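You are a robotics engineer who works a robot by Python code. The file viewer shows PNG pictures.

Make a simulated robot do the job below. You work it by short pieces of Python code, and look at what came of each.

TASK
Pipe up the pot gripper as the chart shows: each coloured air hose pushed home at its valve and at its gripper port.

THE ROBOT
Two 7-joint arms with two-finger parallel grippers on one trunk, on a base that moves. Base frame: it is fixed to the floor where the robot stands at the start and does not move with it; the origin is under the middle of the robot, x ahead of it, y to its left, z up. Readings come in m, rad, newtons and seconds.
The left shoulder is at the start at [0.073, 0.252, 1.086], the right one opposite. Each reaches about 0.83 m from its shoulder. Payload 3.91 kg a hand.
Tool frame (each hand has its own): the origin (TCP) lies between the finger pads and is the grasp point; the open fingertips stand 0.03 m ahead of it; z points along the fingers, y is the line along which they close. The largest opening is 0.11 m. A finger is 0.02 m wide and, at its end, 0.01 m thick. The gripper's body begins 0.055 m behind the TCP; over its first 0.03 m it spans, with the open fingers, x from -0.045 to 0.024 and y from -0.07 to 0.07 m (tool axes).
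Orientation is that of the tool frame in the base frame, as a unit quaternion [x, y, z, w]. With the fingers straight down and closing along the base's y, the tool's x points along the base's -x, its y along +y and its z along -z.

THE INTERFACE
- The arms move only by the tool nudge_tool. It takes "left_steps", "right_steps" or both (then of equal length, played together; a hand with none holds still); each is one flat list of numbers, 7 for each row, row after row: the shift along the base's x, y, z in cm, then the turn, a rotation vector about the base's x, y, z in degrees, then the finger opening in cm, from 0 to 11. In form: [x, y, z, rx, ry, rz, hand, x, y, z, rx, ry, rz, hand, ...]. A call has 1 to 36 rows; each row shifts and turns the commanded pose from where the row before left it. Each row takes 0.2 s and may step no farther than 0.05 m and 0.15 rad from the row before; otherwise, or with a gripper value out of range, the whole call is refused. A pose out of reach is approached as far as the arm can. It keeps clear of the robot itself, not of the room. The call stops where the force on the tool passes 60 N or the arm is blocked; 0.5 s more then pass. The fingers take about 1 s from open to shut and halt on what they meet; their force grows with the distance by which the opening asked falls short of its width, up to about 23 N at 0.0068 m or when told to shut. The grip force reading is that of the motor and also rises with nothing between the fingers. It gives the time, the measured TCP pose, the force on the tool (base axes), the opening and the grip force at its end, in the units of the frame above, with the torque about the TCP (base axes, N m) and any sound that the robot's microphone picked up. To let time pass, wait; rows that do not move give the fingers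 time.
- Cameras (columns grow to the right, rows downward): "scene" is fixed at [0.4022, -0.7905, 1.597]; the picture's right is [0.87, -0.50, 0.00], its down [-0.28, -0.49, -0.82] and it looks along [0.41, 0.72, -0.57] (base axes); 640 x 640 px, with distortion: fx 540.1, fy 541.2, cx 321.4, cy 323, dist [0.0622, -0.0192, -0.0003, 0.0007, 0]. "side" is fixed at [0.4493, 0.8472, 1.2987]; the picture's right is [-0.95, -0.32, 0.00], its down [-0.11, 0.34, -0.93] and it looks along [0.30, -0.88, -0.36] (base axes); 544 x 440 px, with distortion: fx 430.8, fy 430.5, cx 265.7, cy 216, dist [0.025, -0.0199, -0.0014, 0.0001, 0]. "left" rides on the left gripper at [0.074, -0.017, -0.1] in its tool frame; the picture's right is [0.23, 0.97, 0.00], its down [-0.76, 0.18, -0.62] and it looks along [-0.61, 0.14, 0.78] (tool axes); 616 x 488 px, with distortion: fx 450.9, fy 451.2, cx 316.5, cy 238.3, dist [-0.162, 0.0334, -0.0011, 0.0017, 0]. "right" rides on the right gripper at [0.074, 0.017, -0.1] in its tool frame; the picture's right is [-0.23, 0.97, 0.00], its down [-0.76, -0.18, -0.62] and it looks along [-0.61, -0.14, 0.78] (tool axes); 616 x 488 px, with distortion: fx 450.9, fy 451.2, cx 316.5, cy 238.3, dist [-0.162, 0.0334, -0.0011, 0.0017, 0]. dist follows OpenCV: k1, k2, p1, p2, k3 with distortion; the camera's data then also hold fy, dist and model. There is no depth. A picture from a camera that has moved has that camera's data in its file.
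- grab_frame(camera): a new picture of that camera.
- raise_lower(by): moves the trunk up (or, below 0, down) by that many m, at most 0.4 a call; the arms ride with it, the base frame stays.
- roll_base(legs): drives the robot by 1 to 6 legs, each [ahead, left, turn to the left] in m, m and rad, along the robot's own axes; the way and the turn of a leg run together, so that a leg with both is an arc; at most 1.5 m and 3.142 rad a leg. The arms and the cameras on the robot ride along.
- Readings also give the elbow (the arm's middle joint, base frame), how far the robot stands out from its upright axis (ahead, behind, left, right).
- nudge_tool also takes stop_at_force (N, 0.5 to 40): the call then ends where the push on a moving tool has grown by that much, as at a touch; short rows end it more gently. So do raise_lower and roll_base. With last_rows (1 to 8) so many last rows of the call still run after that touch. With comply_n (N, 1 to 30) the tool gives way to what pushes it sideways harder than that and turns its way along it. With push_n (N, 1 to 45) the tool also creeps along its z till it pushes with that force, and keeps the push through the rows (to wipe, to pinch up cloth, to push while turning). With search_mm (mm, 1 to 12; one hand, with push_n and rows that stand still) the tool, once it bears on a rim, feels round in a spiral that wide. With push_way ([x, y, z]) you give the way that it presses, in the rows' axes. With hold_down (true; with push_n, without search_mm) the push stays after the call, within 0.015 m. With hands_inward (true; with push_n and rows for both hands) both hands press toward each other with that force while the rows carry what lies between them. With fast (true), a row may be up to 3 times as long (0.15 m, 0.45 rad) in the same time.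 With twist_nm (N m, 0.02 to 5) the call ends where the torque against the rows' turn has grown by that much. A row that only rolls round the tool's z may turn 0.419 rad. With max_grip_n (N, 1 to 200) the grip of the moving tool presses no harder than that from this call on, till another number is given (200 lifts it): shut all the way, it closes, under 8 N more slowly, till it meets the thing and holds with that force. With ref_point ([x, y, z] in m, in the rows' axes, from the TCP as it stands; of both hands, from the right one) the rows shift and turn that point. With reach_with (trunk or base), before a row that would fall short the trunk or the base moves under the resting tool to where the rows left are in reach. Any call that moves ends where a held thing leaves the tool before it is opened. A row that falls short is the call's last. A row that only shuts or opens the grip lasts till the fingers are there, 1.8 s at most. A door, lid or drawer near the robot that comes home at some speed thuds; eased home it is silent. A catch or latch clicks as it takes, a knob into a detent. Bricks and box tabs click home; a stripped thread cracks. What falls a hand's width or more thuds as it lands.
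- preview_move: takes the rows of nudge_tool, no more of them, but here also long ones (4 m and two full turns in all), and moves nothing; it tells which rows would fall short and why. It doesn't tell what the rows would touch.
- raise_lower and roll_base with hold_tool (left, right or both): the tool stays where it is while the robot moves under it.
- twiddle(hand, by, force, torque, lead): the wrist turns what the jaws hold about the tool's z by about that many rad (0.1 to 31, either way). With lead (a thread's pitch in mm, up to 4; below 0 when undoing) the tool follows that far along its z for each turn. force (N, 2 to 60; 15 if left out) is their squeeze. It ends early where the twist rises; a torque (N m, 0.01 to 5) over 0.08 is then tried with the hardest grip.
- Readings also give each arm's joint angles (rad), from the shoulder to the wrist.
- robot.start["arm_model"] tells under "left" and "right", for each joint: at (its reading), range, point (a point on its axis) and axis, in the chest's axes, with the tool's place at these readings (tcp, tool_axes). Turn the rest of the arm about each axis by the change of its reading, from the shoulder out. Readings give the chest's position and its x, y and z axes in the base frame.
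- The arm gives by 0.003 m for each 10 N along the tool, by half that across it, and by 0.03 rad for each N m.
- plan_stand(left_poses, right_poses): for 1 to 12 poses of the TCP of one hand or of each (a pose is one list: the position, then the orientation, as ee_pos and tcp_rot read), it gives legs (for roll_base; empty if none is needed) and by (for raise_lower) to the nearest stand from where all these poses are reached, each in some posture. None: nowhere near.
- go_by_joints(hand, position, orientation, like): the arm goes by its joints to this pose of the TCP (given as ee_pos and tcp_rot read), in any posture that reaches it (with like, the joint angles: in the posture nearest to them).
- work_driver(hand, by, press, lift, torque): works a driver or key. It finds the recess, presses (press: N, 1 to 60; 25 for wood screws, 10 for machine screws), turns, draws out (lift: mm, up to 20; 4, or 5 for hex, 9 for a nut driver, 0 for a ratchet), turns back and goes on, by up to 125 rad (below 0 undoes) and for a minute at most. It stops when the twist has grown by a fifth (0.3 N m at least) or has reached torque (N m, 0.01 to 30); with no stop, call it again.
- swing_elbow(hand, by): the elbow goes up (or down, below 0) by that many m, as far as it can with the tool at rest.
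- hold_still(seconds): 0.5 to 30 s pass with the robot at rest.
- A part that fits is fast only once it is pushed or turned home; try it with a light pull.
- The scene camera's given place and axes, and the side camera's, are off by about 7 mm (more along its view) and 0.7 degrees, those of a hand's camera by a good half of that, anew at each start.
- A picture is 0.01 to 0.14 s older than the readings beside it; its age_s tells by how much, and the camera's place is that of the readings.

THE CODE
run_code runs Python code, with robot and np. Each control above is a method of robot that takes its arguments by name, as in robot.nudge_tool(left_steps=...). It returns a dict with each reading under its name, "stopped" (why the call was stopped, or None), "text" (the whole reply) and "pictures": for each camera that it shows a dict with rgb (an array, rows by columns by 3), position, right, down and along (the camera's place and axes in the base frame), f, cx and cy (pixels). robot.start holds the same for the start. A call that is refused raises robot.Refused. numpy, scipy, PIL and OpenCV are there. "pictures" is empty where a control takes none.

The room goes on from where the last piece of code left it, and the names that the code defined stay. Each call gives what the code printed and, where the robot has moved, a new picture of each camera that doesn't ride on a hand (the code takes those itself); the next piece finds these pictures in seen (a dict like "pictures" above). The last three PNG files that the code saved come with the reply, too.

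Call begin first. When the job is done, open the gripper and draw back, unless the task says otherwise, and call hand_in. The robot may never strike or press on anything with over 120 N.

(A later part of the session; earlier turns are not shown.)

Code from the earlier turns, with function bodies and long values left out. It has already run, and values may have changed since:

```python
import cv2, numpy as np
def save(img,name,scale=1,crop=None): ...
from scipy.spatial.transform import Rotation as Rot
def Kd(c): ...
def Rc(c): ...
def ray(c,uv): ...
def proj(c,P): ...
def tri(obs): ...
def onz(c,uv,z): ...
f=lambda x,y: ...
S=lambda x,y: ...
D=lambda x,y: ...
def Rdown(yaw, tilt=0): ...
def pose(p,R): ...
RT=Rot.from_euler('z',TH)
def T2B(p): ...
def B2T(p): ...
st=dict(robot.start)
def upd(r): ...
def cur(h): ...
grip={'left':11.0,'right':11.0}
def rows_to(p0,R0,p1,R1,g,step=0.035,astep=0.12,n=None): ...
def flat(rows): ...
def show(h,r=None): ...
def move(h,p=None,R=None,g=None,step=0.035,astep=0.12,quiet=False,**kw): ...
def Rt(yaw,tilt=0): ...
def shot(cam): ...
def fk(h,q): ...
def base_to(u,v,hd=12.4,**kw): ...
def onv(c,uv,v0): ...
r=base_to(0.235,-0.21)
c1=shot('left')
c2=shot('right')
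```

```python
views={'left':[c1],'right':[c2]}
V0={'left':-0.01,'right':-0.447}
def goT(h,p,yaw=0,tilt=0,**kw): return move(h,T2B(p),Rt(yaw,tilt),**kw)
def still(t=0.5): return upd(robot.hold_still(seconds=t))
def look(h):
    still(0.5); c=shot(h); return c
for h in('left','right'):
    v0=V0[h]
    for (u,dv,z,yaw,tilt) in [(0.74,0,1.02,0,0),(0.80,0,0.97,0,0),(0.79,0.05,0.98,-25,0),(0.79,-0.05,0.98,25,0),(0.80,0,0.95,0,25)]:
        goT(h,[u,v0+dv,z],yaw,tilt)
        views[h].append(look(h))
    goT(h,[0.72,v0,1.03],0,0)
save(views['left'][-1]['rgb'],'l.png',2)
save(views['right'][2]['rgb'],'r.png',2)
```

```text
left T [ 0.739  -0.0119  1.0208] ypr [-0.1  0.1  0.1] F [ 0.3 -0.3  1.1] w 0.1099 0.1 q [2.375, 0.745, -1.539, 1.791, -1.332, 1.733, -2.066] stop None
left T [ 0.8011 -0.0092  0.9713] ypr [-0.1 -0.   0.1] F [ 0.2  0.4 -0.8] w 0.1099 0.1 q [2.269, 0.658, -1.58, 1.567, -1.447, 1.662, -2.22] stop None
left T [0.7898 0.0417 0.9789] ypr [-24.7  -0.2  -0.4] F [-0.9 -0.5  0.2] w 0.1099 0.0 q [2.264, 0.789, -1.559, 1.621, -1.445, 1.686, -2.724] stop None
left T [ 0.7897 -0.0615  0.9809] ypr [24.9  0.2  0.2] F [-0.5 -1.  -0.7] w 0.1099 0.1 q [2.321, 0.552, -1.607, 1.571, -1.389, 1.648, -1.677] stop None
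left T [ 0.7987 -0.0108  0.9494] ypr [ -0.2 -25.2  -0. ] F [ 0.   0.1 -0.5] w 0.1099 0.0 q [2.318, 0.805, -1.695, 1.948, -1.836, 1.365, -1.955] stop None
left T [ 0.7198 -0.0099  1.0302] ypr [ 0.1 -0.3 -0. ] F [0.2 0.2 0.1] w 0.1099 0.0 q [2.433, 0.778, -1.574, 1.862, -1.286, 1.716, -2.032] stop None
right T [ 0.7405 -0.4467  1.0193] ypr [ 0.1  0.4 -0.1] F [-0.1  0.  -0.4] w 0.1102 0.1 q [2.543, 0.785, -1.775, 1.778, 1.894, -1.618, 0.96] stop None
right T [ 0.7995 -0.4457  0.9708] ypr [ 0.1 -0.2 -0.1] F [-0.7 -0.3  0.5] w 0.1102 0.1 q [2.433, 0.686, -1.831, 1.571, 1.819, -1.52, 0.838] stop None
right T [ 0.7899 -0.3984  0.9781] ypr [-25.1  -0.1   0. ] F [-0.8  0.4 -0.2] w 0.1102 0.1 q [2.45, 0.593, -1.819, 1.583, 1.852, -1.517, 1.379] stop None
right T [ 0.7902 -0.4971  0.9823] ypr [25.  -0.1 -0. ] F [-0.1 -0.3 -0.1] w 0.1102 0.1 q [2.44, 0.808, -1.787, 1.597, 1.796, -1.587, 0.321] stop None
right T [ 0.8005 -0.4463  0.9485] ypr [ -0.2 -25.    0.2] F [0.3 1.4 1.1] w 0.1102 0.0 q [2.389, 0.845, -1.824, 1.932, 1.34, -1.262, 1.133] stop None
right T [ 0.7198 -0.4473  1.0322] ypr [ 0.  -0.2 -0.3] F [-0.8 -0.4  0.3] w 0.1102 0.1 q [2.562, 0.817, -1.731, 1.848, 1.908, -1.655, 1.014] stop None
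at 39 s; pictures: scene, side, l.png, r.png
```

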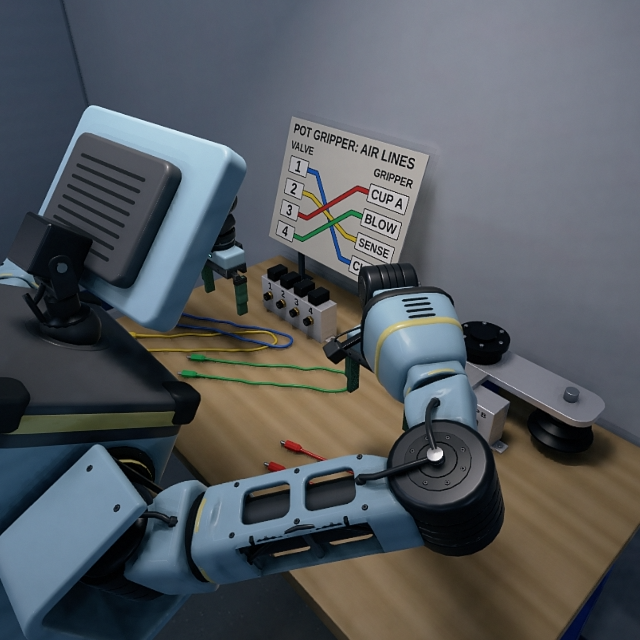

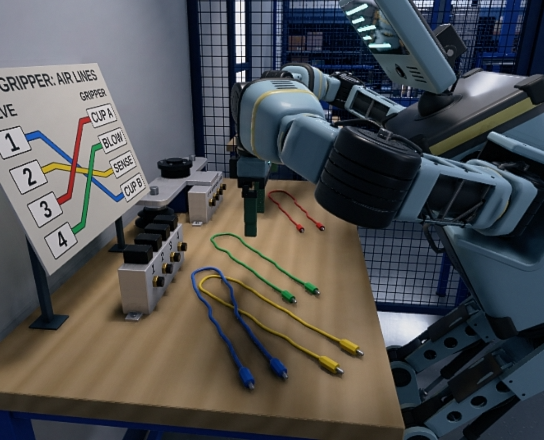

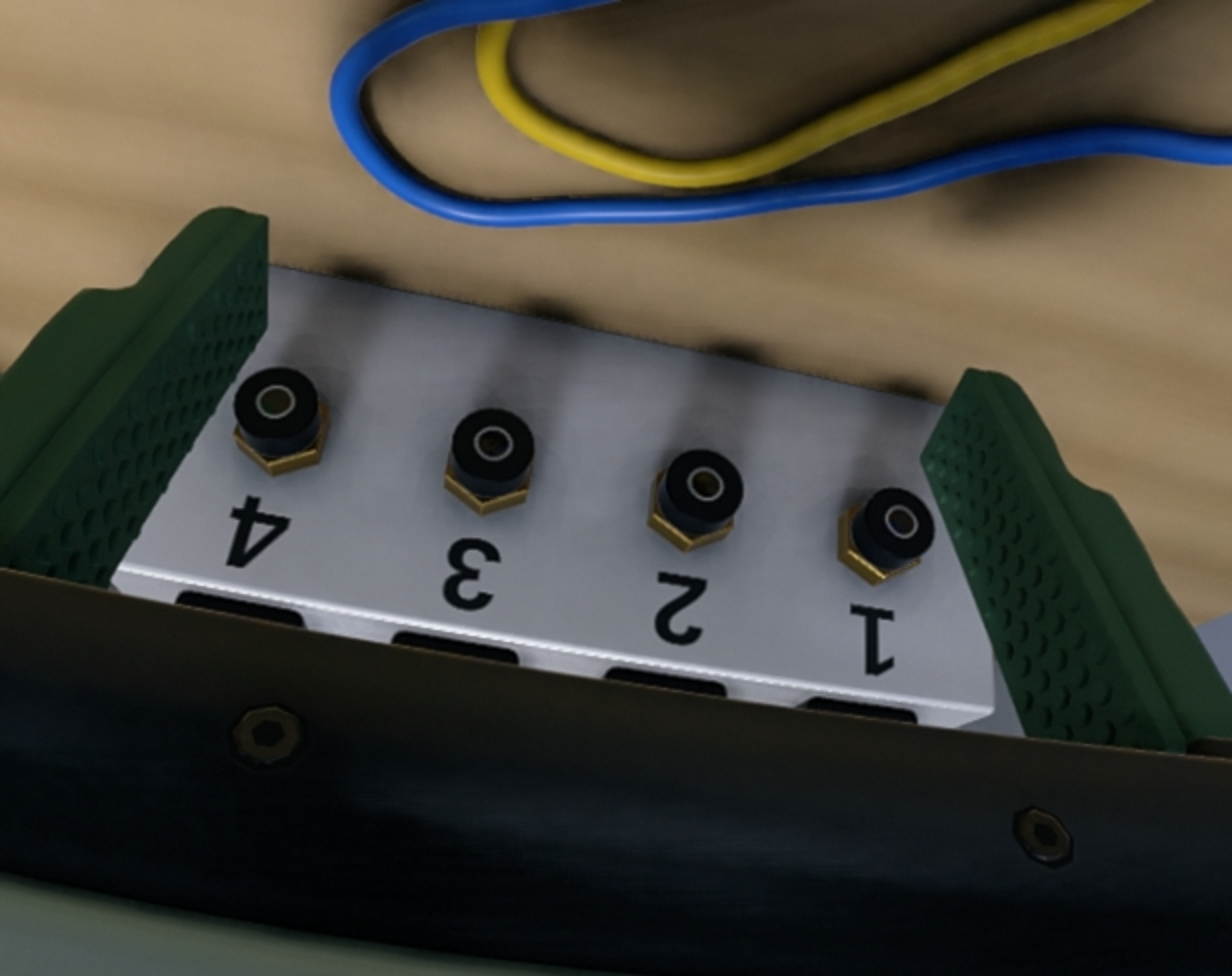

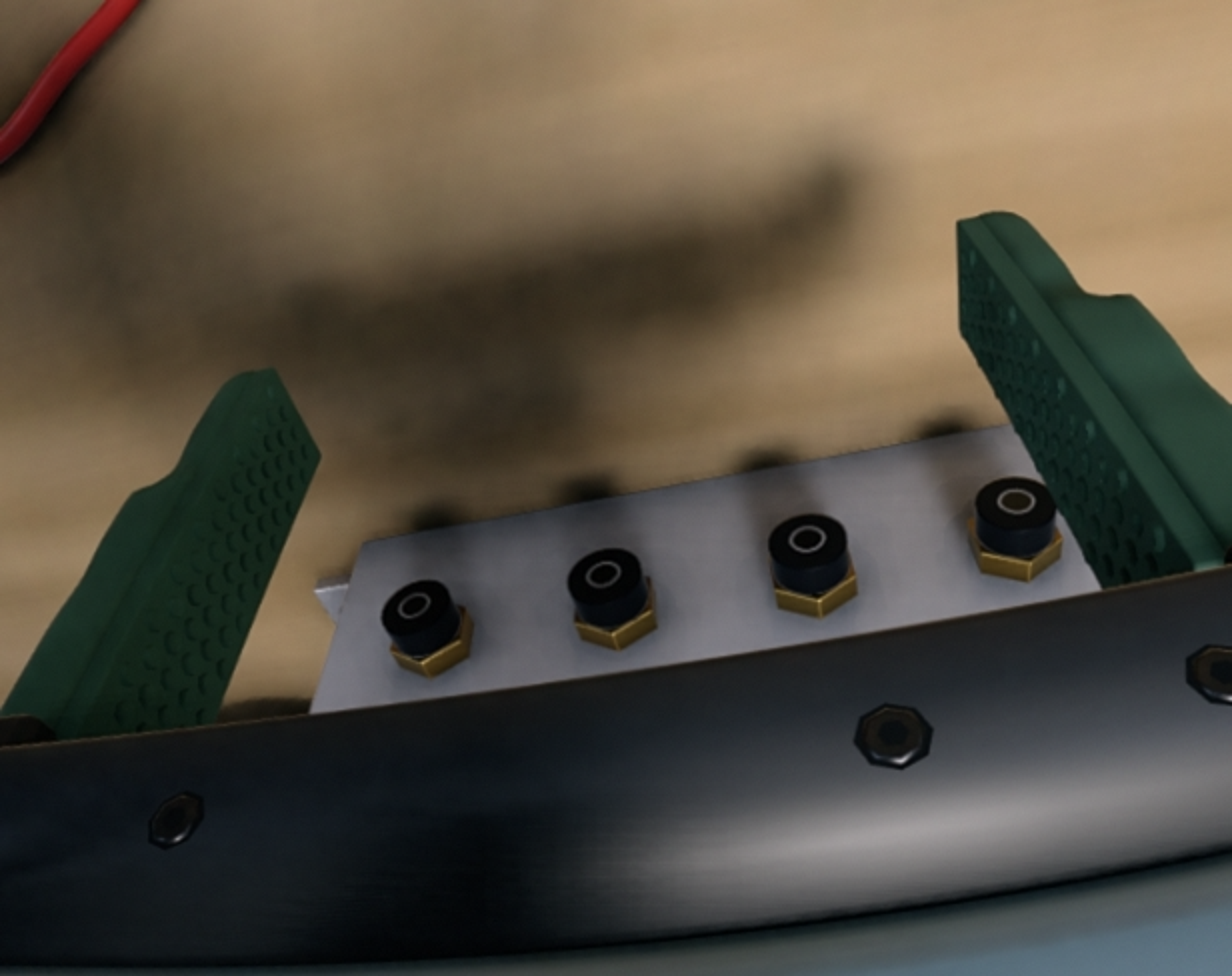

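```python
from scipy.ndimage import map_coordinates
from scipy.optimize import least_squares,minimize
ports={'1':[0.879,0.064,0.904],'2':[0.879,0.014,0.904],'3':[0.879,-0.036,0.904],'4':[0.879,-0.086,0.904],
       'A':[0.879,-0.372,0.904],'BLOW':[0.879,-0.422,0.904],'SENSE':[0.879,-0.472,0.904],'B':[0.879,-0.522,0.904]}
ports={k:np.array(v) for k,v in ports.items()}
ang=np.linspace(0,2*np.pi,48,endpoint=False)
def ringpts(c,P,r): return proj(c,T2B(P+np.stack([0*ang,r*np.cos(ang),r*np.sin(ang)],1)))
def find_ring(c,P,r=0.0039,win=22):
    g=c['rgb'].astype(float).mean(2)
    c0=proj(c,T2B(P))[0]
    if not(15<c0[0]<600 and 15<c0[1]<470): return None,0
    A,Bo,Bi,Bo2=[ringpts(c,P,x) for x in (r,r+0.0015,r-0.0015,r+0.0035)]
    def samp(Q,d): return map_coordinates(g,[Q[None,:,1]+d[:,1:2],Q[None,:,0]+d[:,0:1]],order=1,mode='nearest')
    def sc_(d):
        a=samp(A,d);bo=samp(Bo,d);bi=samp(Bi,d);b2=samp(Bo2,d)
        e=np.clip(a-np.maximum(bo,bi),-20,200)
        return e.mean(1)-0.3*e.std(1)-0.2*b2.mean(1)
    gx=np.arange(-win,win+.1,0.5);d=np.stack(np.meshgrid(gx,gx),-1).reshape(-1,2)
    s=sc_(d);d0=d[s.argmax()]
    gx=np.arange(-1,1.01,0.05);d=d0+np.stack(np.meshgrid(gx,gx),-1).reshape(-1,2)
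    s2=samp(A,d).mean(1)-0.5*(samp(Bo,d).mean(1)+samp(Bi,d).mean(1))
    return c0+d[s2.argmax()],s.max()
names={'left':['1','2','3','4'],'right':['A','BLOW','SENSE','B']}
c=views['left'][-1]
for r in(0.0034,0.0036,0.0038,0.004,0.0042): print(r,find_ring(c,ports['3'],r))
obs=[]
for h in views:
    for i,c in enumerate(views[h]):
        for n in names[h]:
            uv,s=find_ring(c,ports[n],0.0038)
            print(h,i,n,None if uv is None else (np.round(uv,1),np.round(uv-proj(c,T2B(ports[n]))[0],1)),round(s,1))
            if uv is not None and s>3: obs.append((h,i,n,uv))
for h in views:
    for c in views[h]:
        print(h,c['R'].inv().apply(c['position']-c['tcp']),np.round((c['R'].inv()*Rot.from_matrix(Rc(c))).as_rotvec(degrees=True),2))
```

```text
0.0034 (array([246.6295, 220.0629]), np.float64(9.621175564071072))
0.0036 (array([246.2795, 220.6129]), np.float64(28.84187216951719))
0.0038 (array([246.1795, 221.0129]), np.float64(47.6977691746654))
0.004 (array([246.3295, 221.2129]), np.float64(57.331403043773506))
0.0042 (array([246.2795, 221.3129]), np.float64(56.73805909872657))
left 0 1 (array([331.2, 285.5]), array([4.7, 8.4])) 13.9
left 0 2 (array([279. , 276.7]), array([3.6, 7.8])) 18.7
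left 0 3 (array([225.4, 267.6]), array([2.2, 7.3])) 14.4
left 0 4 (array([171.2, 258.3]), array([0.6, 6.9])) 14.3
left 1 1 (array([384.2, 310.5]), array([8.4, 9.9])) 29.4
left 1 2 (array([312. , 298.8]), array([6.1, 9.5])) 32.2
left 1 3 (array([236.3, 285.9]), array([3.3, 8.8])) 32.3
left 1 4 (array([159., 272.]), array([0.2, 7.9])) 33.2
left 2 1 (array([432.5, 303.5]), array([15.6, 13.8])) 35.2
left 2 2 (array([336.3, 287.2]), array([11.5, 12.9])) 35.0
left 2 3 (array([233.3, 269.7]), array([ 6.8, 12.4])) 41.4
left 2 4 (array([127.5, 250. ]), array([ 1.3, 10.9])) 40.7
left 3 1 (array([406.8, 274. ]), array([14.2,  6.4])) 32.2
left 3 2 (array([307.9, 287.8]), array([7.9, 6.9])) 38.1
left 3 3 (array([215.4, 299.8]), array([2.3, 6.9])) 34.0
left 3 4 (array([132.1, 309.7]), array([-2.1,  6.4])) 11.4
left 4 1 (array([368.4, 362.9]), array([-18.1,  20.6])) -5.1
left 4 2 (array([330.5, 326.4]), array([ 6.7, 17.2])) 28.9
left 4 3 (array([254.6, 285.9]), array([ 4.2, 16.3])) 23.2
left 4 4 (array([167.1, 238.3]), array([ 0.7, 14.9])) 38.2
left 5 1 (array([450.3, 260.4]), array([15.6, 15.1])) 53.6
left 5 2 (array([352.5, 241.8]), array([12.6, 14.5])) 50.8
left 5 3 (array([246.2, 221. ]), array([ 8.1, 12.9])) 47.7
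left 5 4 (array([137.2, 200.3]), array([ 2.9, 11.6])) 45.6
right 0 A (array([439.3, 262.7]), array([-0.2,  3.4])) 13.6
right 0 BLOW (array([385.9, 272.6]), array([-1. ,  3.7])) 15.7
right 0 SENSE (array([333.1, 282.1]), array([-2. ,  4.1])) 20.8
right 0 B (array([282.3, 291. ]), array([-2.6,  4.3])) 6.8
right 1 A (array([479.7, 269.9]), array([3.6, 4. ])) 35.8
right 1 BLOW (array([402.2, 283.8]), array([1.6, 4.8])) 32.3
right 1 SENSE (array([326.3, 296.6]), array([-0.4,  5.4])) 31.5
right 1 B (array([253.8, 308.1]), array([-2.2,  5.6])) 28.3
right 2 A (array([507.8, 250.1]), array([7.4, 7. ])) 50.7
right 2 BLOW (array([403.3, 269.1]), array([3.9, 8.1])) 46.9
right 2 SENSE (array([301.2, 286.5]), array([0.2, 8.8])) 34.4
right 2 B (array([206.6, 302.2]), array([-2.7,  9.5])) 31.9
right 3 A (array([474.2, 223.9]), array([5.1, 2.6])) 45.8
right 3 BLOW (array([385.2, 273.1]), array([1.4, 4.5])) 31.6
right 3 SENSE (array([308.1, 314.5]), array([-1.5,  5.6])) 30.4
right 3 B (array([243.1, 348.8]), array([-3.4,  6.3])) -1.9
right 4 A (array([498.4, 306. ]), array([1.8, 8.1])) 0.7
right 4 BLOW (array([417. , 295.4]), array([0.3, 9.1])) 42.6
right 4 SENSE (array([327.1, 282.8]), array([-1.9,  9.6])) 48.0
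right 4 B (array([231.6, 268.8]), array([-4.6, 10.1])) 43.1
right 5 A (array([502.2, 197. ]), array([6. , 7.1])) 5.3
right 5 BLOW (array([393.5, 217.6]), array([2.6, 8. ])) 50.0
right 5 SENSE (array([287.5, 238. ]), array([-1.1,  9.1])) 54.7
right 5 B (array([189.8, 256.5]), array([-4.2,  9.5])) 46.7
left [ 0.0728 -0.0175 -0.1015] [-32.64 -25.81  73.65]
left [ 0.0743 -0.0171 -0.1011] [-32.53 -25.82  73.67]
left [ 0.0738 -0.0169 -0.0996] [-32.59 -25.8   73.55]
left [ 0.0745 -0.0169 -0.101 ] [-32.41 -25.77  73.87]
left [ 0.0737 -0.0172 -0.1004] [-32.55 -25.72  73.85]
left [ 0.0741 -0.0166 -0.1003] [-32.54 -25.85  73.75]
right [ 0.0705  0.0155 -0.0993] [-27.4  -34.54  98.74]
right [ 0.0734  0.0173 -0.0998] [-27.34 -34.56  98.7 ]
right [ 0.0727  0.0166 -0.0985] [-27.56 -34.49  98.7 ]
right [ 0.0733  0.0179 -0.1003] [-27.66 -34.62  98.61]
right [ 0.072   0.0162 -0.0985] [-27.45 -34.55  98.7 ]
right [ 0.0738  0.0182 -0.1009] [-27.34 -34.56  98.86]
at 39 s; pictures: none, as the robot has not moved
```

```python
obs=[]
for h in views:
    for i,c in enumerate(views[h]):
        for n in names[h]:
            uv,s=find_ring(c,ports[n],0.0041)
            if uv is not None and s>13: obs.append((h,i,n,uv))
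print(len(obs))
nom={}
for h in views:
    sgn=-1 if h=='left' else 1
    Rn=Rot.from_matrix([c['R'].inv().as_matrix()@Rc(c) for c in views[h]]).mean()
    nom[h]=(np.array([0.074,0.017*sgn,-0.1]),Rn)
def corr(c,x,mode='pic'):
    d=dict(c)
    if mode=='pic': p=np.array(c['position']);R=Rc(c)
    else:
        p=c['tcp']+c['R'].apply(nom[c['hand']][0]);R=(c['R']*nom[c['hand']][1]).as_matrix()
    p=p+R@x[:3];R=R@Rot.from_rotvec(x[3:6]).as_matrix()
    d['position']=p;d['right'],d['down'],d['along']=R.T
    return d
for mode in('pic','tcp'):
  for h in views:
    def res(x):
        out=[]
        for hh,i,n,uv in obs:
            if hh!=h: continue
            k=names[h].index(n)
            out+=list(proj(corr(views[h][i],x,mode),T2B(x[6+3*k:9+3*k]))[0]-uv)
        return np.r_[out,x[:3]/0.004*0.5,x[3:6]/0.007*0.5]
    x0=np.r_[np.zeros(6),np.concatenate([ports[n] for n in names[h]])]
    s=least_squares(res,x0,x_scale=0.001)
    print(mode,h,'rms',np.sqrt((s.fun[:-6]**2).mean()),s.x[:3],np.degrees(s.x[3:6]));print(s.x[6:].reshape(4,3))
```

```text
37
pic left rms 0.426496562045782 [ 0.0013 -0.0031  0.0048] [ 0.1954  0.5476 -0.8373]
[[ 0.8769  0.0742  0.9061]
 [ 0.8775  0.0231  0.9063]
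 [ 0.878  -0.028   0.9064]
 [ 0.8791 -0.079   0.9062]]
pic right rms 0.40283484569453215 [ 0.0021 -0.0056 -0.0006] [-0.3031  0.4762  0.5387]
[[ 0.8788 -0.365   0.9057]
 [ 0.88   -0.4167  0.9041]
 [ 0.8802 -0.4687  0.9037]
 [ 0.8801 -0.5205  0.9034]]
tcp left rms 0.3922869217463487 [ 0.0014 -0.0034  0.0077] [-0.2931  0.2762 -0.8262]
[[ 0.878   0.0725  0.907 ]
 [ 0.8781  0.0221  0.9076]
 [ 0.8786 -0.0283  0.9077]
 [ 0.8788 -0.0785  0.908 ]]
tcp right rms 0.7925975828247064 [ 0.0052 -0.0074 -0.0016] [-0.31    0.1214  0.6042]
[[ 0.876  -0.3631  0.9063]
 [ 0.8781 -0.4149  0.9033]
 [ 0.8783 -0.467   0.9027]
 [ 0.8791 -0.5196  0.9019]]
at 39 s; pictures: none, as the robot has not moved
```

```python
def Rtr(yaw,tilt=0,roll=0):
    return RT*Rot.from_euler('ZYX',[yaw,-tilt,roll],degrees=True)*Rot.from_quat([0,1,0,0])
def chk(h,p,R):
    p0,R0=cur(h)
    t=robot.preview_move(**{h+'_steps':flat(rows_to(p0,R0,p,R,grip[h],0.1,0.3))})['text']
    return t
for h in('left','right'):
    v0=V0[h]
    lst=[(0.70,0,1.06,0,10,0),(0.80,-0.07,1.0,55,0,0),(0.77,-0.10,1.0,40,15,0),(0.78,-0.03,0.99,0,5,20),(0.76,0,0.97,0,40,0),(0.78,0.03,0.99,0,5,-20),(0.77,0.08,1.0,-35,15,0),(0.83,0.0,1.01,0,-8,0),(0.81,0.0,0.96,0,0,0),(0.81,0.03,0.95,0,10,0),(0.81,-0.03,0.95,0,10,0)]
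    if h=='right': lst.insert(7,(0.80,0.07,1.0,-55,0,0))
    for (u,dv,z,yaw,tilt,roll) in lst:
        p,R=T2B([u,v0+dv,z]),Rtr(yaw,tilt,roll)
        t=chk(h,p,R)
        if not t.startswith('every'): print('skip',h,u,dv,z,yaw,tilt,roll,t[:100]);continue
        move(h,p,R)
        views[h].append(look(h))
    goT(h,[0.72,v0,1.03],0,0)
```

```text
left T [ 0.7009 -0.0089  1.0606] ypr [  0.  -10.1   0.2] F [-0.4 -0.6  0.1] w 0.1099 0.1 q [2.525, 0.836, -1.541, 2.014, -1.339, 1.689, -1.941] stop None
left T [ 0.7994 -0.0793  0.9999] ypr [54.8 -0.2  0. ] F [ 0.4  0.1 -0.7] w 0.1099 0.1 q [2.4, 0.482, -1.67, 1.489, -1.323, 1.627, -1.18] stop None
left T [ 0.7698 -0.1098  1.0007] ypr [ 40.2 -15.   -0.2] F [-0.3  0.2 -0.1] w 0.1099 0.0 q [2.485, 0.414, -1.735, 1.707, -1.482, 1.616, -1.176] stop None
left T [ 0.7806 -0.0395  0.9887] ypr [-0.3 -4.9 20.2] F [ 0.4 -0.1  0.4] w 0.1099 0.1 q [2.477, 0.464, -1.808, 1.639, -1.48, 1.768, -2.019] stop None
left T [ 0.7596 -0.0102  0.9712] ypr [ -0.4 -39.9   0.3] F [ 0.1 -0.4 -0.1] w 0.1099 0.0 q [2.421, 0.901, -1.794, 2.253, -2.105, 1.337, -1.696] stop None
left T [0.7809 0.0185 0.9883] ypr [ -0.1  -4.9 -20.3] F [-0.3 -0.1  0.3] w 0.1099 0.0 q [2.4, 0.927, -1.695, 1.728, -1.199, 1.332, -2.368] stop None
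left T [0.7685 0.07   0.9991] ypr [-34.8 -15.1   0.3] F [-0.6 -0.4  1. ] w 0.1099 0.1 q [2.435, 1.023, -1.691, 1.861, -1.431, 1.422, -2.901] stop None
left T [ 0.8299 -0.0076  1.0111] ypr [-0.1  7.8 -0.5] F [0.7 0.9 0.6] w 0.1099 0.1 q [2.424, 0.508, -1.761, 1.237, -1.204, 1.726, -2.412] stop None
left T [ 0.81   -0.0122  0.9604] ypr [0.2 0.2 0.5] F [ 0.3 -0.6 -0.6] w 0.1099 0.1 q [2.402, 0.614, -1.815, 1.522, -1.33, 1.52, -2.26] stop None
left T [0.8106 0.0208 0.951 ] ypr [ -0.1 -10.2  -0.1] F [ 0.9 -0.2  0.4] w 0.1099 0.0 q [2.409, 0.759, -1.831, 1.7, -1.503, 1.386, -2.215] stop None
left T [ 0.8106 -0.041   0.9484] ypr [-0.1 -9.9  0.1] F [ 0.2 -1.2  0. ] w 0.1099 0.0 q [2.388, 0.616, -1.82, 1.67, -1.501, 1.379, -2.1] stop None
left T [ 0.7185 -0.0099  1.0309] ypr [-0.1 -0.3  0.2] F [ 0.1 -0.4 -0.4] w 0.1099 0.1 q [2.555, 0.771, -1.738, 1.868, -1.229, 1.621, -2.061] stop None
right T [ 0.7003 -0.4456  1.0602] ypr [  0.  -10.2   0.3] F [0.4 1.  0.2] w 0.1102 0.1 q [2.625, 0.899, -1.689, 2.021, 1.829, -1.607, 1.108] stop None
right T [ 0.7994 -0.5174  0.9993] ypr [55.3  0.1 -0.2] F [0.6 0.1 0.2] w 0.1102 0.1 q [2.396, 0.82, -1.696, 1.527, 1.761, -1.669, -0.269] stop None
right T [ 0.7701 -0.5476  1.0007] ypr [ 39.9 -15.1   0. ] F [-0.1 -0.2  0.2] w 0.1102 0.0 q [2.433, 1.093, -1.686, 1.782, 1.754, -1.443, -0.01] stop None
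right T [ 0.7792 -0.4785  0.9892] ypr [-0.3 -4.8 20.1] F [-0.8  0.2  0.6] w 0.1102 0.0 q [2.375, 0.96, -1.686, 1.691, 1.944, -1.361, 0.7] stop None
right T [ 0.7597 -0.4462  0.9702] ypr [  0.1 -40.1  -0.2] F [-0.  -0.2  0.7] w 0.1102 0.0 q [2.417, 0.972, -1.819, 2.251, 1.023, -1.286, 1.381] stop None
right T [ 0.7808 -0.4163  0.9912] ypr [  0.1  -5.2 -20. ] F [ 0.2 -0.2  0.1] w 0.1102 0.0 q [2.478, 0.518, -1.84, 1.656, 1.644, -1.738, 1.08] stop None
right T [ 0.7697 -0.3671  0.9989] ypr [-34.9 -14.7   0.1] F [-0.1  1.   0.3] w 0.1102 0.1 q [2.489, 0.545, -1.768, 1.784, 1.639, -1.569, 1.806] stop None
right T [ 0.7985 -0.3775  1.0007] ypr [-55.1   0.   -0.5] F [ 0.  -0.7  0.5] w 0.1102 0.1 q [2.41, 0.525, -1.712, 1.496, 1.834, -1.611, 1.911] stop None
right T [ 0.8303 -0.4467  1.0101] ypr [0.2 7.8 0.5] F [ 0.6  0.8 -0.1] w 0.1102 0.0 q [2.367, 0.545, -1.667, 1.218, 1.857, -1.782, 0.679] stop None
right T [ 0.8106 -0.4471  0.9577] ypr [0.1 0.1 0. ] F [-0.5 -0.3  0.2] w 0.1102 0.0 q [2.293, 0.675, -1.684, 1.515, 1.721, -1.59, 0.824] stop None
right T [ 0.8107 -0.4172  0.9504] ypr [ -0.1 -10.    0.2] F [ 0.3 -0.2  0.4] w 0.1102 0.0 q [2.288, 0.688, -1.684, 1.677, 1.569, -1.461, 0.984] stop None
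right T [ 0.8082 -0.4779  0.9509] ypr [  0.2 -10.4  -0.1] F [0.4 1.3 0.1] w 0.1102 0.1 q [2.274, 0.822, -1.686, 1.695, 1.555, -1.454, 0.866] stop None
right T [ 0.7214 -0.4481  1.0289] ypr [0.  0.1 0. ] F [ 0.2 -0.6  0.4] w 0.1102 0.3 q [2.429, 0.829, -1.592, 1.852, 1.845, -1.719, 1.035] stop None
at 86 s; pictures: scene, side
```

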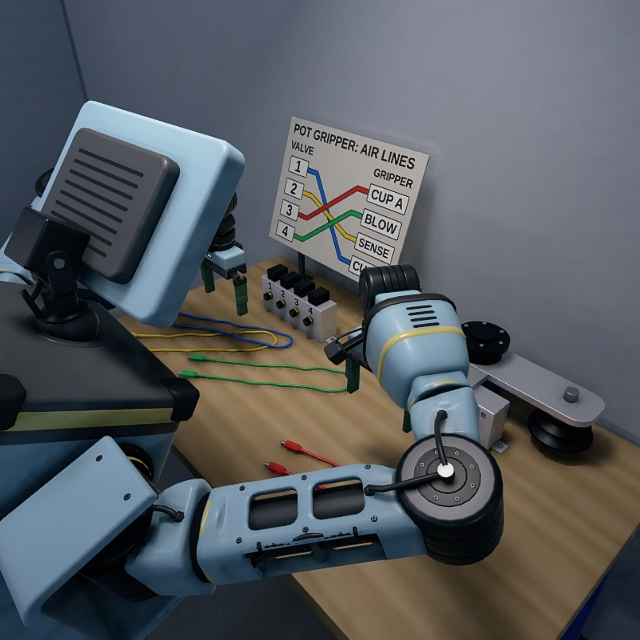

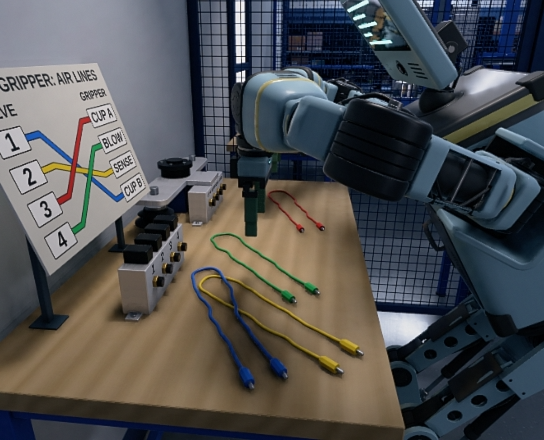

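```python
cal={'left':np.r_[0.0013,-0.0031,0.0048,np.radians([0.1954,0.5476,-0.8373])],'right':np.r_[0.0021,-0.0056,-0.0006,np.radians([-0.3031,0.4762,0.5387])]}
for n,p in zip(names['left']+names['right'],[[0.8769,0.0742,0.9061],[0.8775,0.0231,0.9063],[0.878,-0.028,0.9064],[0.8791,-0.079,0.9062],[0.8788,-0.365,0.9057],[0.88,-0.4167,0.9041],[0.8802,-0.4687,0.9037],[0.8801,-0.5205,0.9034]]): ports[n]=np.array(p)
obs=[]
for h in views:
    for i,c in enumerate(views[h]):
        for n in names[h]:
            uv,s=find_ring(corr(c,cal[h]),ports[n],0.0041,win=14)
            if uv is not None and s>13: obs.append((h,i,n,uv))
print(len(obs))
fit={}
for h in views:
    nv=len(views[h])
    def res(x):
        out=[]
        E=x[18:].reshape(nv,6)
        for hh,i,n,uv in obs:
            if hh!=h: continue
            k=names[h].index(n)
            out+=list((proj(corr(views[h][i],x[:6]+E[i]),T2B(x[6+3*k:9+3*k]))[0]-uv)/0.25)
        return np.r_[out,x[:3]/0.004,x[3:6]/0.007,(E[:,:3]/0.0005).ravel(),(E[:,3:]/0.0015).ravel()]
    x0=np.r_[cal[h],np.concatenate([ports[n] for n in names[h]]),np.zeros(nv*6)]
    s=least_squares(res,x0,x_scale=0.001,loss='soft_l1',f_scale=2)
    no=2*sum(o[0]==h for o in obs)
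    C=np.linalg.inv(s.jac.T@s.jac)
    print(h,'rms',0.25*np.sqrt((s.fun[:no]**2).mean()),s.x[:3],np.degrees(s.x[3:6]));print(s.x[6:18].reshape(4,3));print('sd',np.sqrt(np.diag(C))[:9]); print('E',s.x[18:].reshape(nv,6).std(0))
    fit[h]=s.x
```

```text
116
left rms 0.07149417546250711 [0.0031 0.0009 0.006 ] [ 0.2384  0.1544 -0.13  ]
[[ 0.8777  0.073   0.9111]
 [ 0.8778  0.023   0.9109]
 [ 0.8777 -0.0272  0.9107]
 [ 0.8778 -0.0773  0.9106]]
sd [0.0008 0.0007 0.001  0.002  0.0021 0.0039 0.0005 0.0006 0.0008]
E [0.0004 0.0002 0.0003 0.0005 0.0007 0.0005]
right rms 0.0755579855563542 [ 0.0019 -0.0007  0.0037] [-0.3702  0.3912 -0.0255]
[[ 0.8795 -0.3688  0.9097]
 [ 0.8798 -0.4189  0.9098]
 [ 0.88   -0.4691  0.9099]
 [ 0.8803 -0.5191  0.91  ]]
sd [0.0008 0.0007 0.001  0.0019 0.0022 0.0042 0.0005 0.0006 0.0008]
E [0.0003 0.0004 0.0004 0.0007 0.0006 0.0004]
at 86 s; pictures: none, as the robot has not moved
```

```python
for h in views:
    cal[h]=fit[h][:6]
    for k,n in enumerate(names[h]): ports[n]=fit[h][6+3*k:9+3*k].copy()
def lookc(h):
    return corr(look(h),cal[h])
h='right'
print(chk(h,T2B([0.63,-0.35,0.96]),Rt(105)))
goT(h,[0.63,-0.36,0.96],105)
pv=[lookc(h)]
goT(h,[0.63,-0.36,0.94],50)
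pv.append(lookc(h))
goT(h,[0.64,-0.32,0.94],140)
pv.append(lookc(h))
for i,c in enumerate(pv): save(c['rgb'],f'p{i}.png',2)
```

```text
every row is in reach
right T [ 0.6286 -0.359   0.9598] ypr [104.9   0.3  -0.2] F [-0.   0.9 -0.2] w 0.1102 0.0 q [2.243, 0.712, -1.513, 2.21, 1.74, -1.63, -0.333] stop None
right T [ 0.6296 -0.3601  0.9407] ypr [49.9 -0.1 -0.1] F [ 0.3 -0.3  0.3] w 0.1102 0.1 q [2.269, 0.721, -1.59, 2.218, 1.717, -1.566, 0.616] stop None
right T [ 0.6401 -0.3186  0.9401] ypr [139.9  -0.1   0. ] F [ 0.4  0.  -0.5] w 0.1102 0.0 q [2.187, 0.579, -1.518, 2.124, 1.681, -1.616, -0.902] stop None
at 96 s; pictures: scene, side, p0.png, p1.png, p2.png
```

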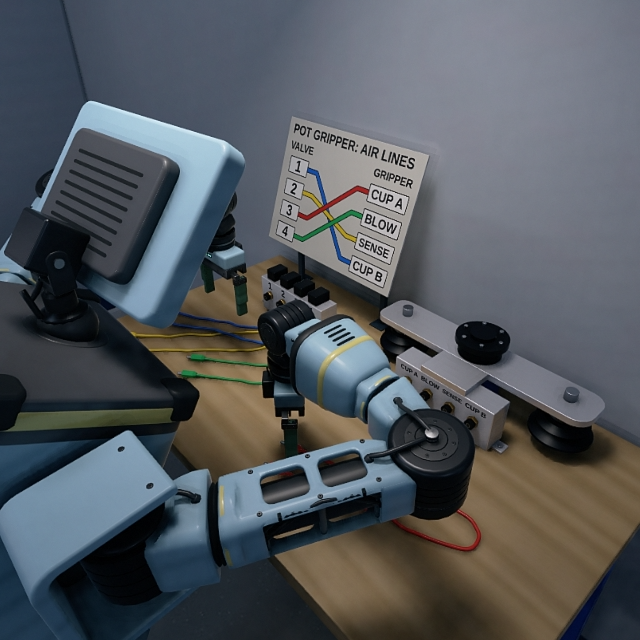

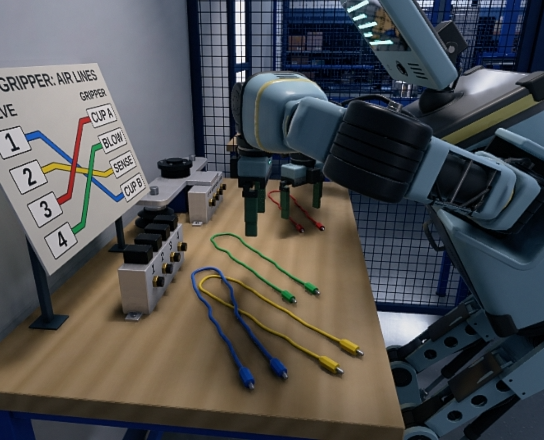

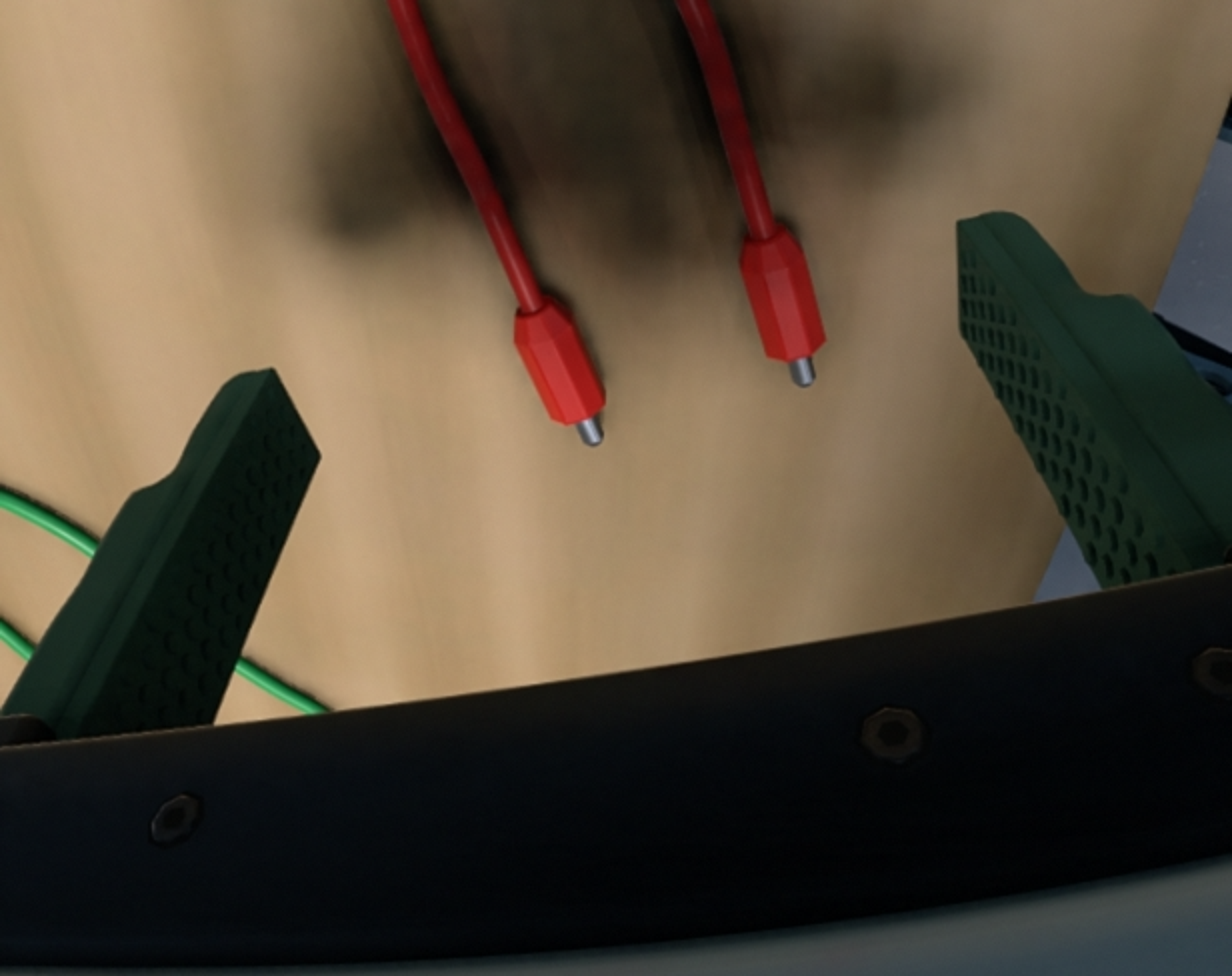

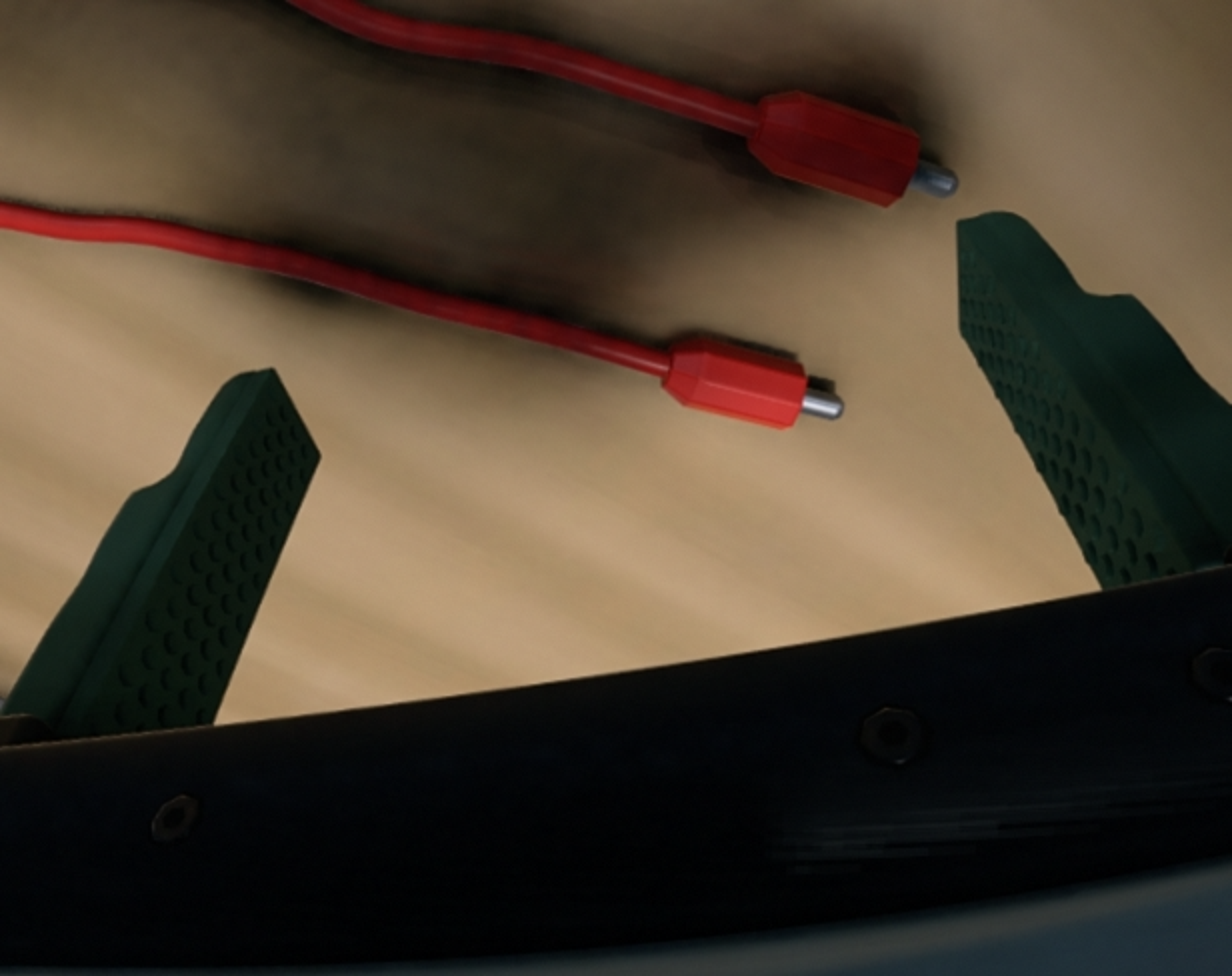

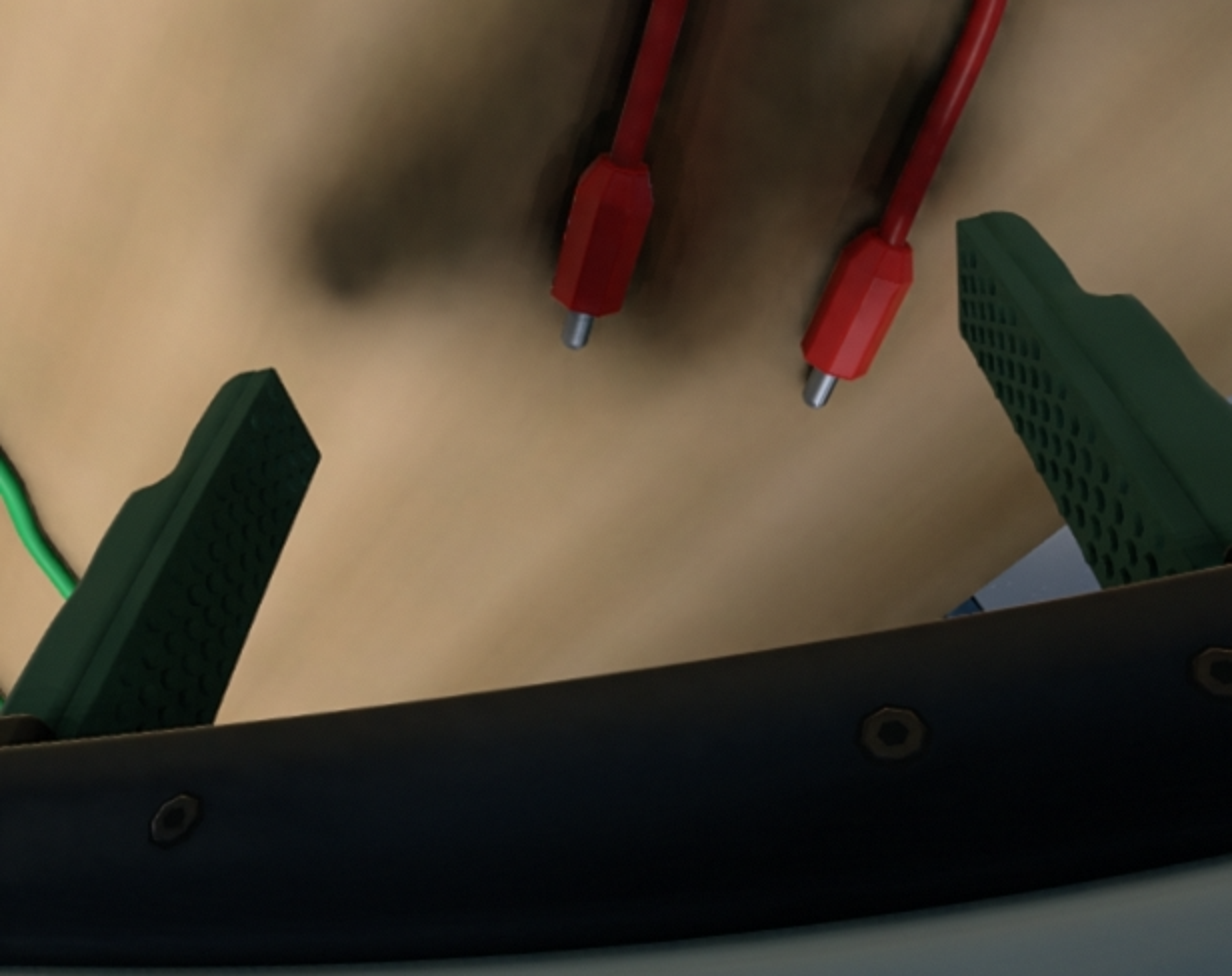

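```python
H=lambda x,y:((x+0.5)/2-0.5,(y+0.5)/2-0.5)
def triT(o):
    P,e=tri(o);return B2T(P),e
for n,a in [('F tipsphere',[(593,436),(833,408),(574,338)]),('F rear',[(531,306),(668,364),(626,161)]),('N tipsphere',[(805,377),(946,184),(816,397)]),('N rear',[(761,233),(751,120),(894,240)])]:
    print(n,triT([(c,H(*uv)) for c,uv in zip(pv,a)]))
def ortho(c,u0,u1,v0,v1,z,res=0.0002):
    us=np.arange(u1,u0,-res);vs=np.arange(v1,v0,-res)
    U,V=np.meshgrid(us,vs,indexing='ij')
    P=T2B(np.stack([U.ravel(),V.ravel(),np.full(U.size,z)],1))
    q=(P-c['position'])@Rc(c);K,d=Kd(c)
    x=q[:,0]/q[:,2];y=q[:,1]/q[:,2];r2=x*x+y*y
    k=1+d[0]*r2+d[1]*r2*r2
    xd=x*k+2*d[2]*x*y+d[3]*(r2+2*x*x);yd=y*k+d[2]*(r2+2*y*y)+2*d[3]*x*y
    mx=(K[0,0]*xd+K[0,2]);my=(K[1,1]*yd+K[1,2]);mx[q[:,2]<=0]=-10
    return cv2.remap(c['rgb'],mx.reshape(U.shape).astype('f4'),my.reshape(U.shape).astype('f4'),cv2.INTER_CUBIC)
def grid(im,u1,v1,res,step=0.01):
    im=im.copy()
    for u in np.arange(np.floor(u1/step)*step,u1-im.shape[0]*res,-step):
        y=int(round((u1-u)/res));cv2.line(im,(0,y),(12,y),(255,255,255),1);cv2.putText(im,'%.2f'%u,(14,y+4),0,0.35,(255,255,255),1)
    for v in np.arange(np.floor(v1/step)*step,v1-im.shape[1]*res,-step):
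        x=int(round((v1-v)/res));cv2.line(im,(x,0),(x,12),(255,255,255),1);cv2.putText(im,'%.2f'%v,(x-14,24),0,0.35,(255,255,255),1)
    return im
ims=[grid(ortho(c,0.565,0.665,-0.38,-0.28,0.860),0.665,-0.28,0.0002) for c in pv]
save(np.hstack(ims),'a.png')
```

```text
F tipsphere (array([ 0.6345, -0.2968,  0.8703]), [0.0006, 0.0009, 0.0003])
F rear (array([ 0.6486, -0.3336,  0.8696]), [0.0009, 0.0009, 0.0001])
N tipsphere (array([ 0.5829, -0.3167,  0.8706]), [0.0008, 0.0008, 0.0002])
N rear (array([ 0.5974, -0.3542,  0.8714]), [0.001, 0.0014, 0.0005])
at 96 s; pictures: a.png
```

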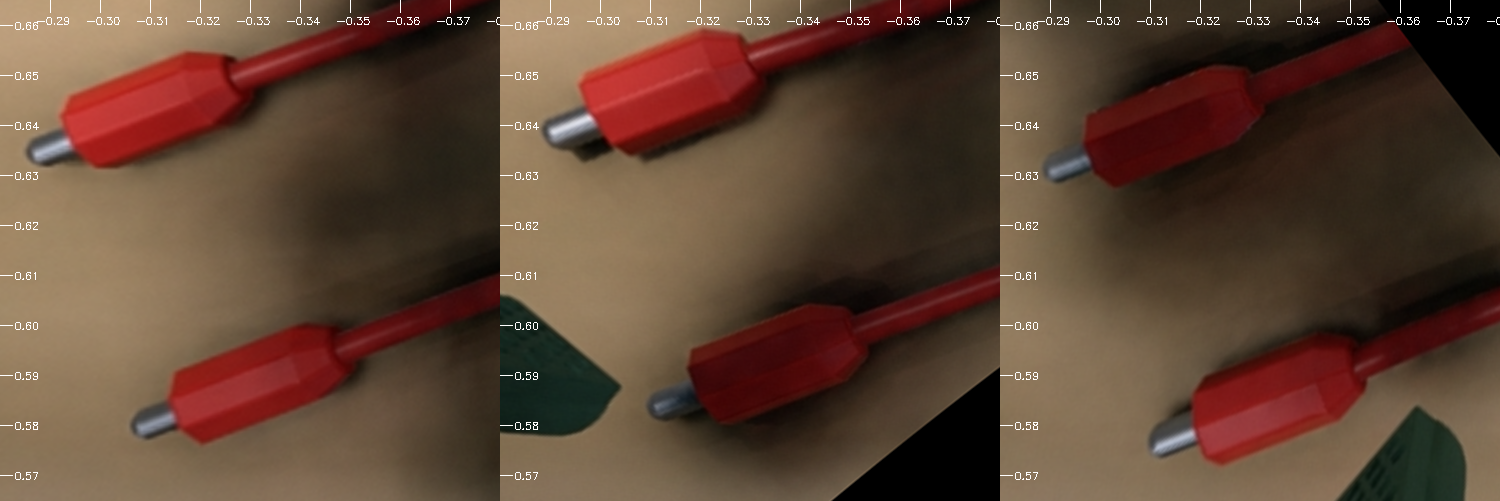

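```python
h='right'
goT(h,[0.66,-0.27,0.93],110,g=3.0)
still(0.5)
goT(h,[0.66,-0.27,0.905],110)
def rel(h,dT,n=1,g=None,rv=(0,0,0),tail=0,**kw):
    if g is not None: grip[h]=g
    d=T2B(dT)*100/n; w=T2B(rv)/n
    rows=[list(d)+list(w)+[grip[h]] for _ in range(n)]+[[0]*6+[grip[h]]]*tail
    r=upd(robot.nudge_tool(**{h+'_steps':flat(rows)},**kw)); show(h); return r
r=rel(h,[0,0,-0.032],n=32,stop_at_force=3)
print(r['text'])
still(0.5);show(h)
c=lookc(h);save(c['rgb'],'r.png',2)
r=rel(h,[0,0,0.04],n=2)
```

```text
right T [ 0.6587 -0.2718  0.9317] ypr [110.   0.   0.] F [-0.5  0.4  0.7] w 0.0297 0.0 q [2.169, 0.422, -1.555, 1.974, 1.646, -1.588, -0.374] stop None
right T [ 0.6608 -0.2697  0.9038] ypr [110.1   0.    0. ] F [-0.5 -0.5  0.7] w 0.0297 0.1 q [2.122, 0.421, -1.587, 1.972, 1.587, -1.557, -0.377] stop None
right T [ 0.6611 -0.269   0.8908] ypr [110.1   0.    0. ] F [0.1 0.4 1.6] w 0.0297 0.1 q [2.096, 0.417, -1.602, 1.969, 1.553, -1.541, -0.377] stop stopped in row 17 (right hand): the force on the tool changed by as much as was asked; the commanded pose now lies on the row's line, as far along as the tool got
time_s: 103.0
left_ee_pos: [0.7032, 0.1448, 1.0304]
left_tcp_rot: [-0.107, 0.994, 0.002, 0.001]
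left_wrist_force: [-0.7, -0.3, -0.9]
left_ft_torque: [-0.01, -0.02, 0.02]
left_grip_width: 0.1099
left_finger_force: 0.1
left_joint angles: [2.552, 0.768, -1.758, 1.869, -1.23, 1.604, -2.063]
left_elbow: [0.4811, 0.3587, 1.1968]
right_ee_pos: [0.7034, -0.1208, 0.8908]
right_tcp_rot: [0.877, -0.481, 0.0, 0.0]
right_wrist_force: [0.0, 0.4, 1.6]
right_ft_torque: [-0.01, 0.0, -0.01]
right_grip_width: 0.0297
right_finger_force: 0.1
right_joint angles: [2.096, 0.417, -1.602, 1.969, 1.553, -1.541, -0.377]
right_elbow: [0.732, -0.4307, 1.0891]
right joints allow a turn about the tool's z of: [3.316, -2.618]
trunk travel left (down, up): [-0.356, 0.158]
robot x, y, heading: [0.277, -0.1573, 0.213]
stands out: [0.529, 0.305, 0.532, 0.417]
chest position: [0.3316, -0.1459, 1.1019]
chest axes: [[0.8443, 0.1793, -0.505], [-0.2077, 0.9782, 0.0], [0.494, 0.1049, 0.8631]]
stopped in row 17 (right hand): the force on the tool changed by as much as was asked; the commanded pose now lies on the row's line, as far along as the tool got
right T [ 0.6611 -0.269   0.8908] ypr [110.1   0.    0. ] F [-0.4 -0.4  0. ] w 0.0296 0.1 q [2.096, 0.417, -1.602, 1.969, 1.553, -1.541, -0.377] stop None
right T [ 0.6633 -0.2696  0.9302] ypr [110.1   0.    0. ] F [ 0.1 -0.1 -0.4] w 0.0297 0.1 q [2.152, 0.419, -1.541, 1.967, 1.634, -1.599, -0.379] stop None
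at 105 s; pictures: scene, side, r.png
```

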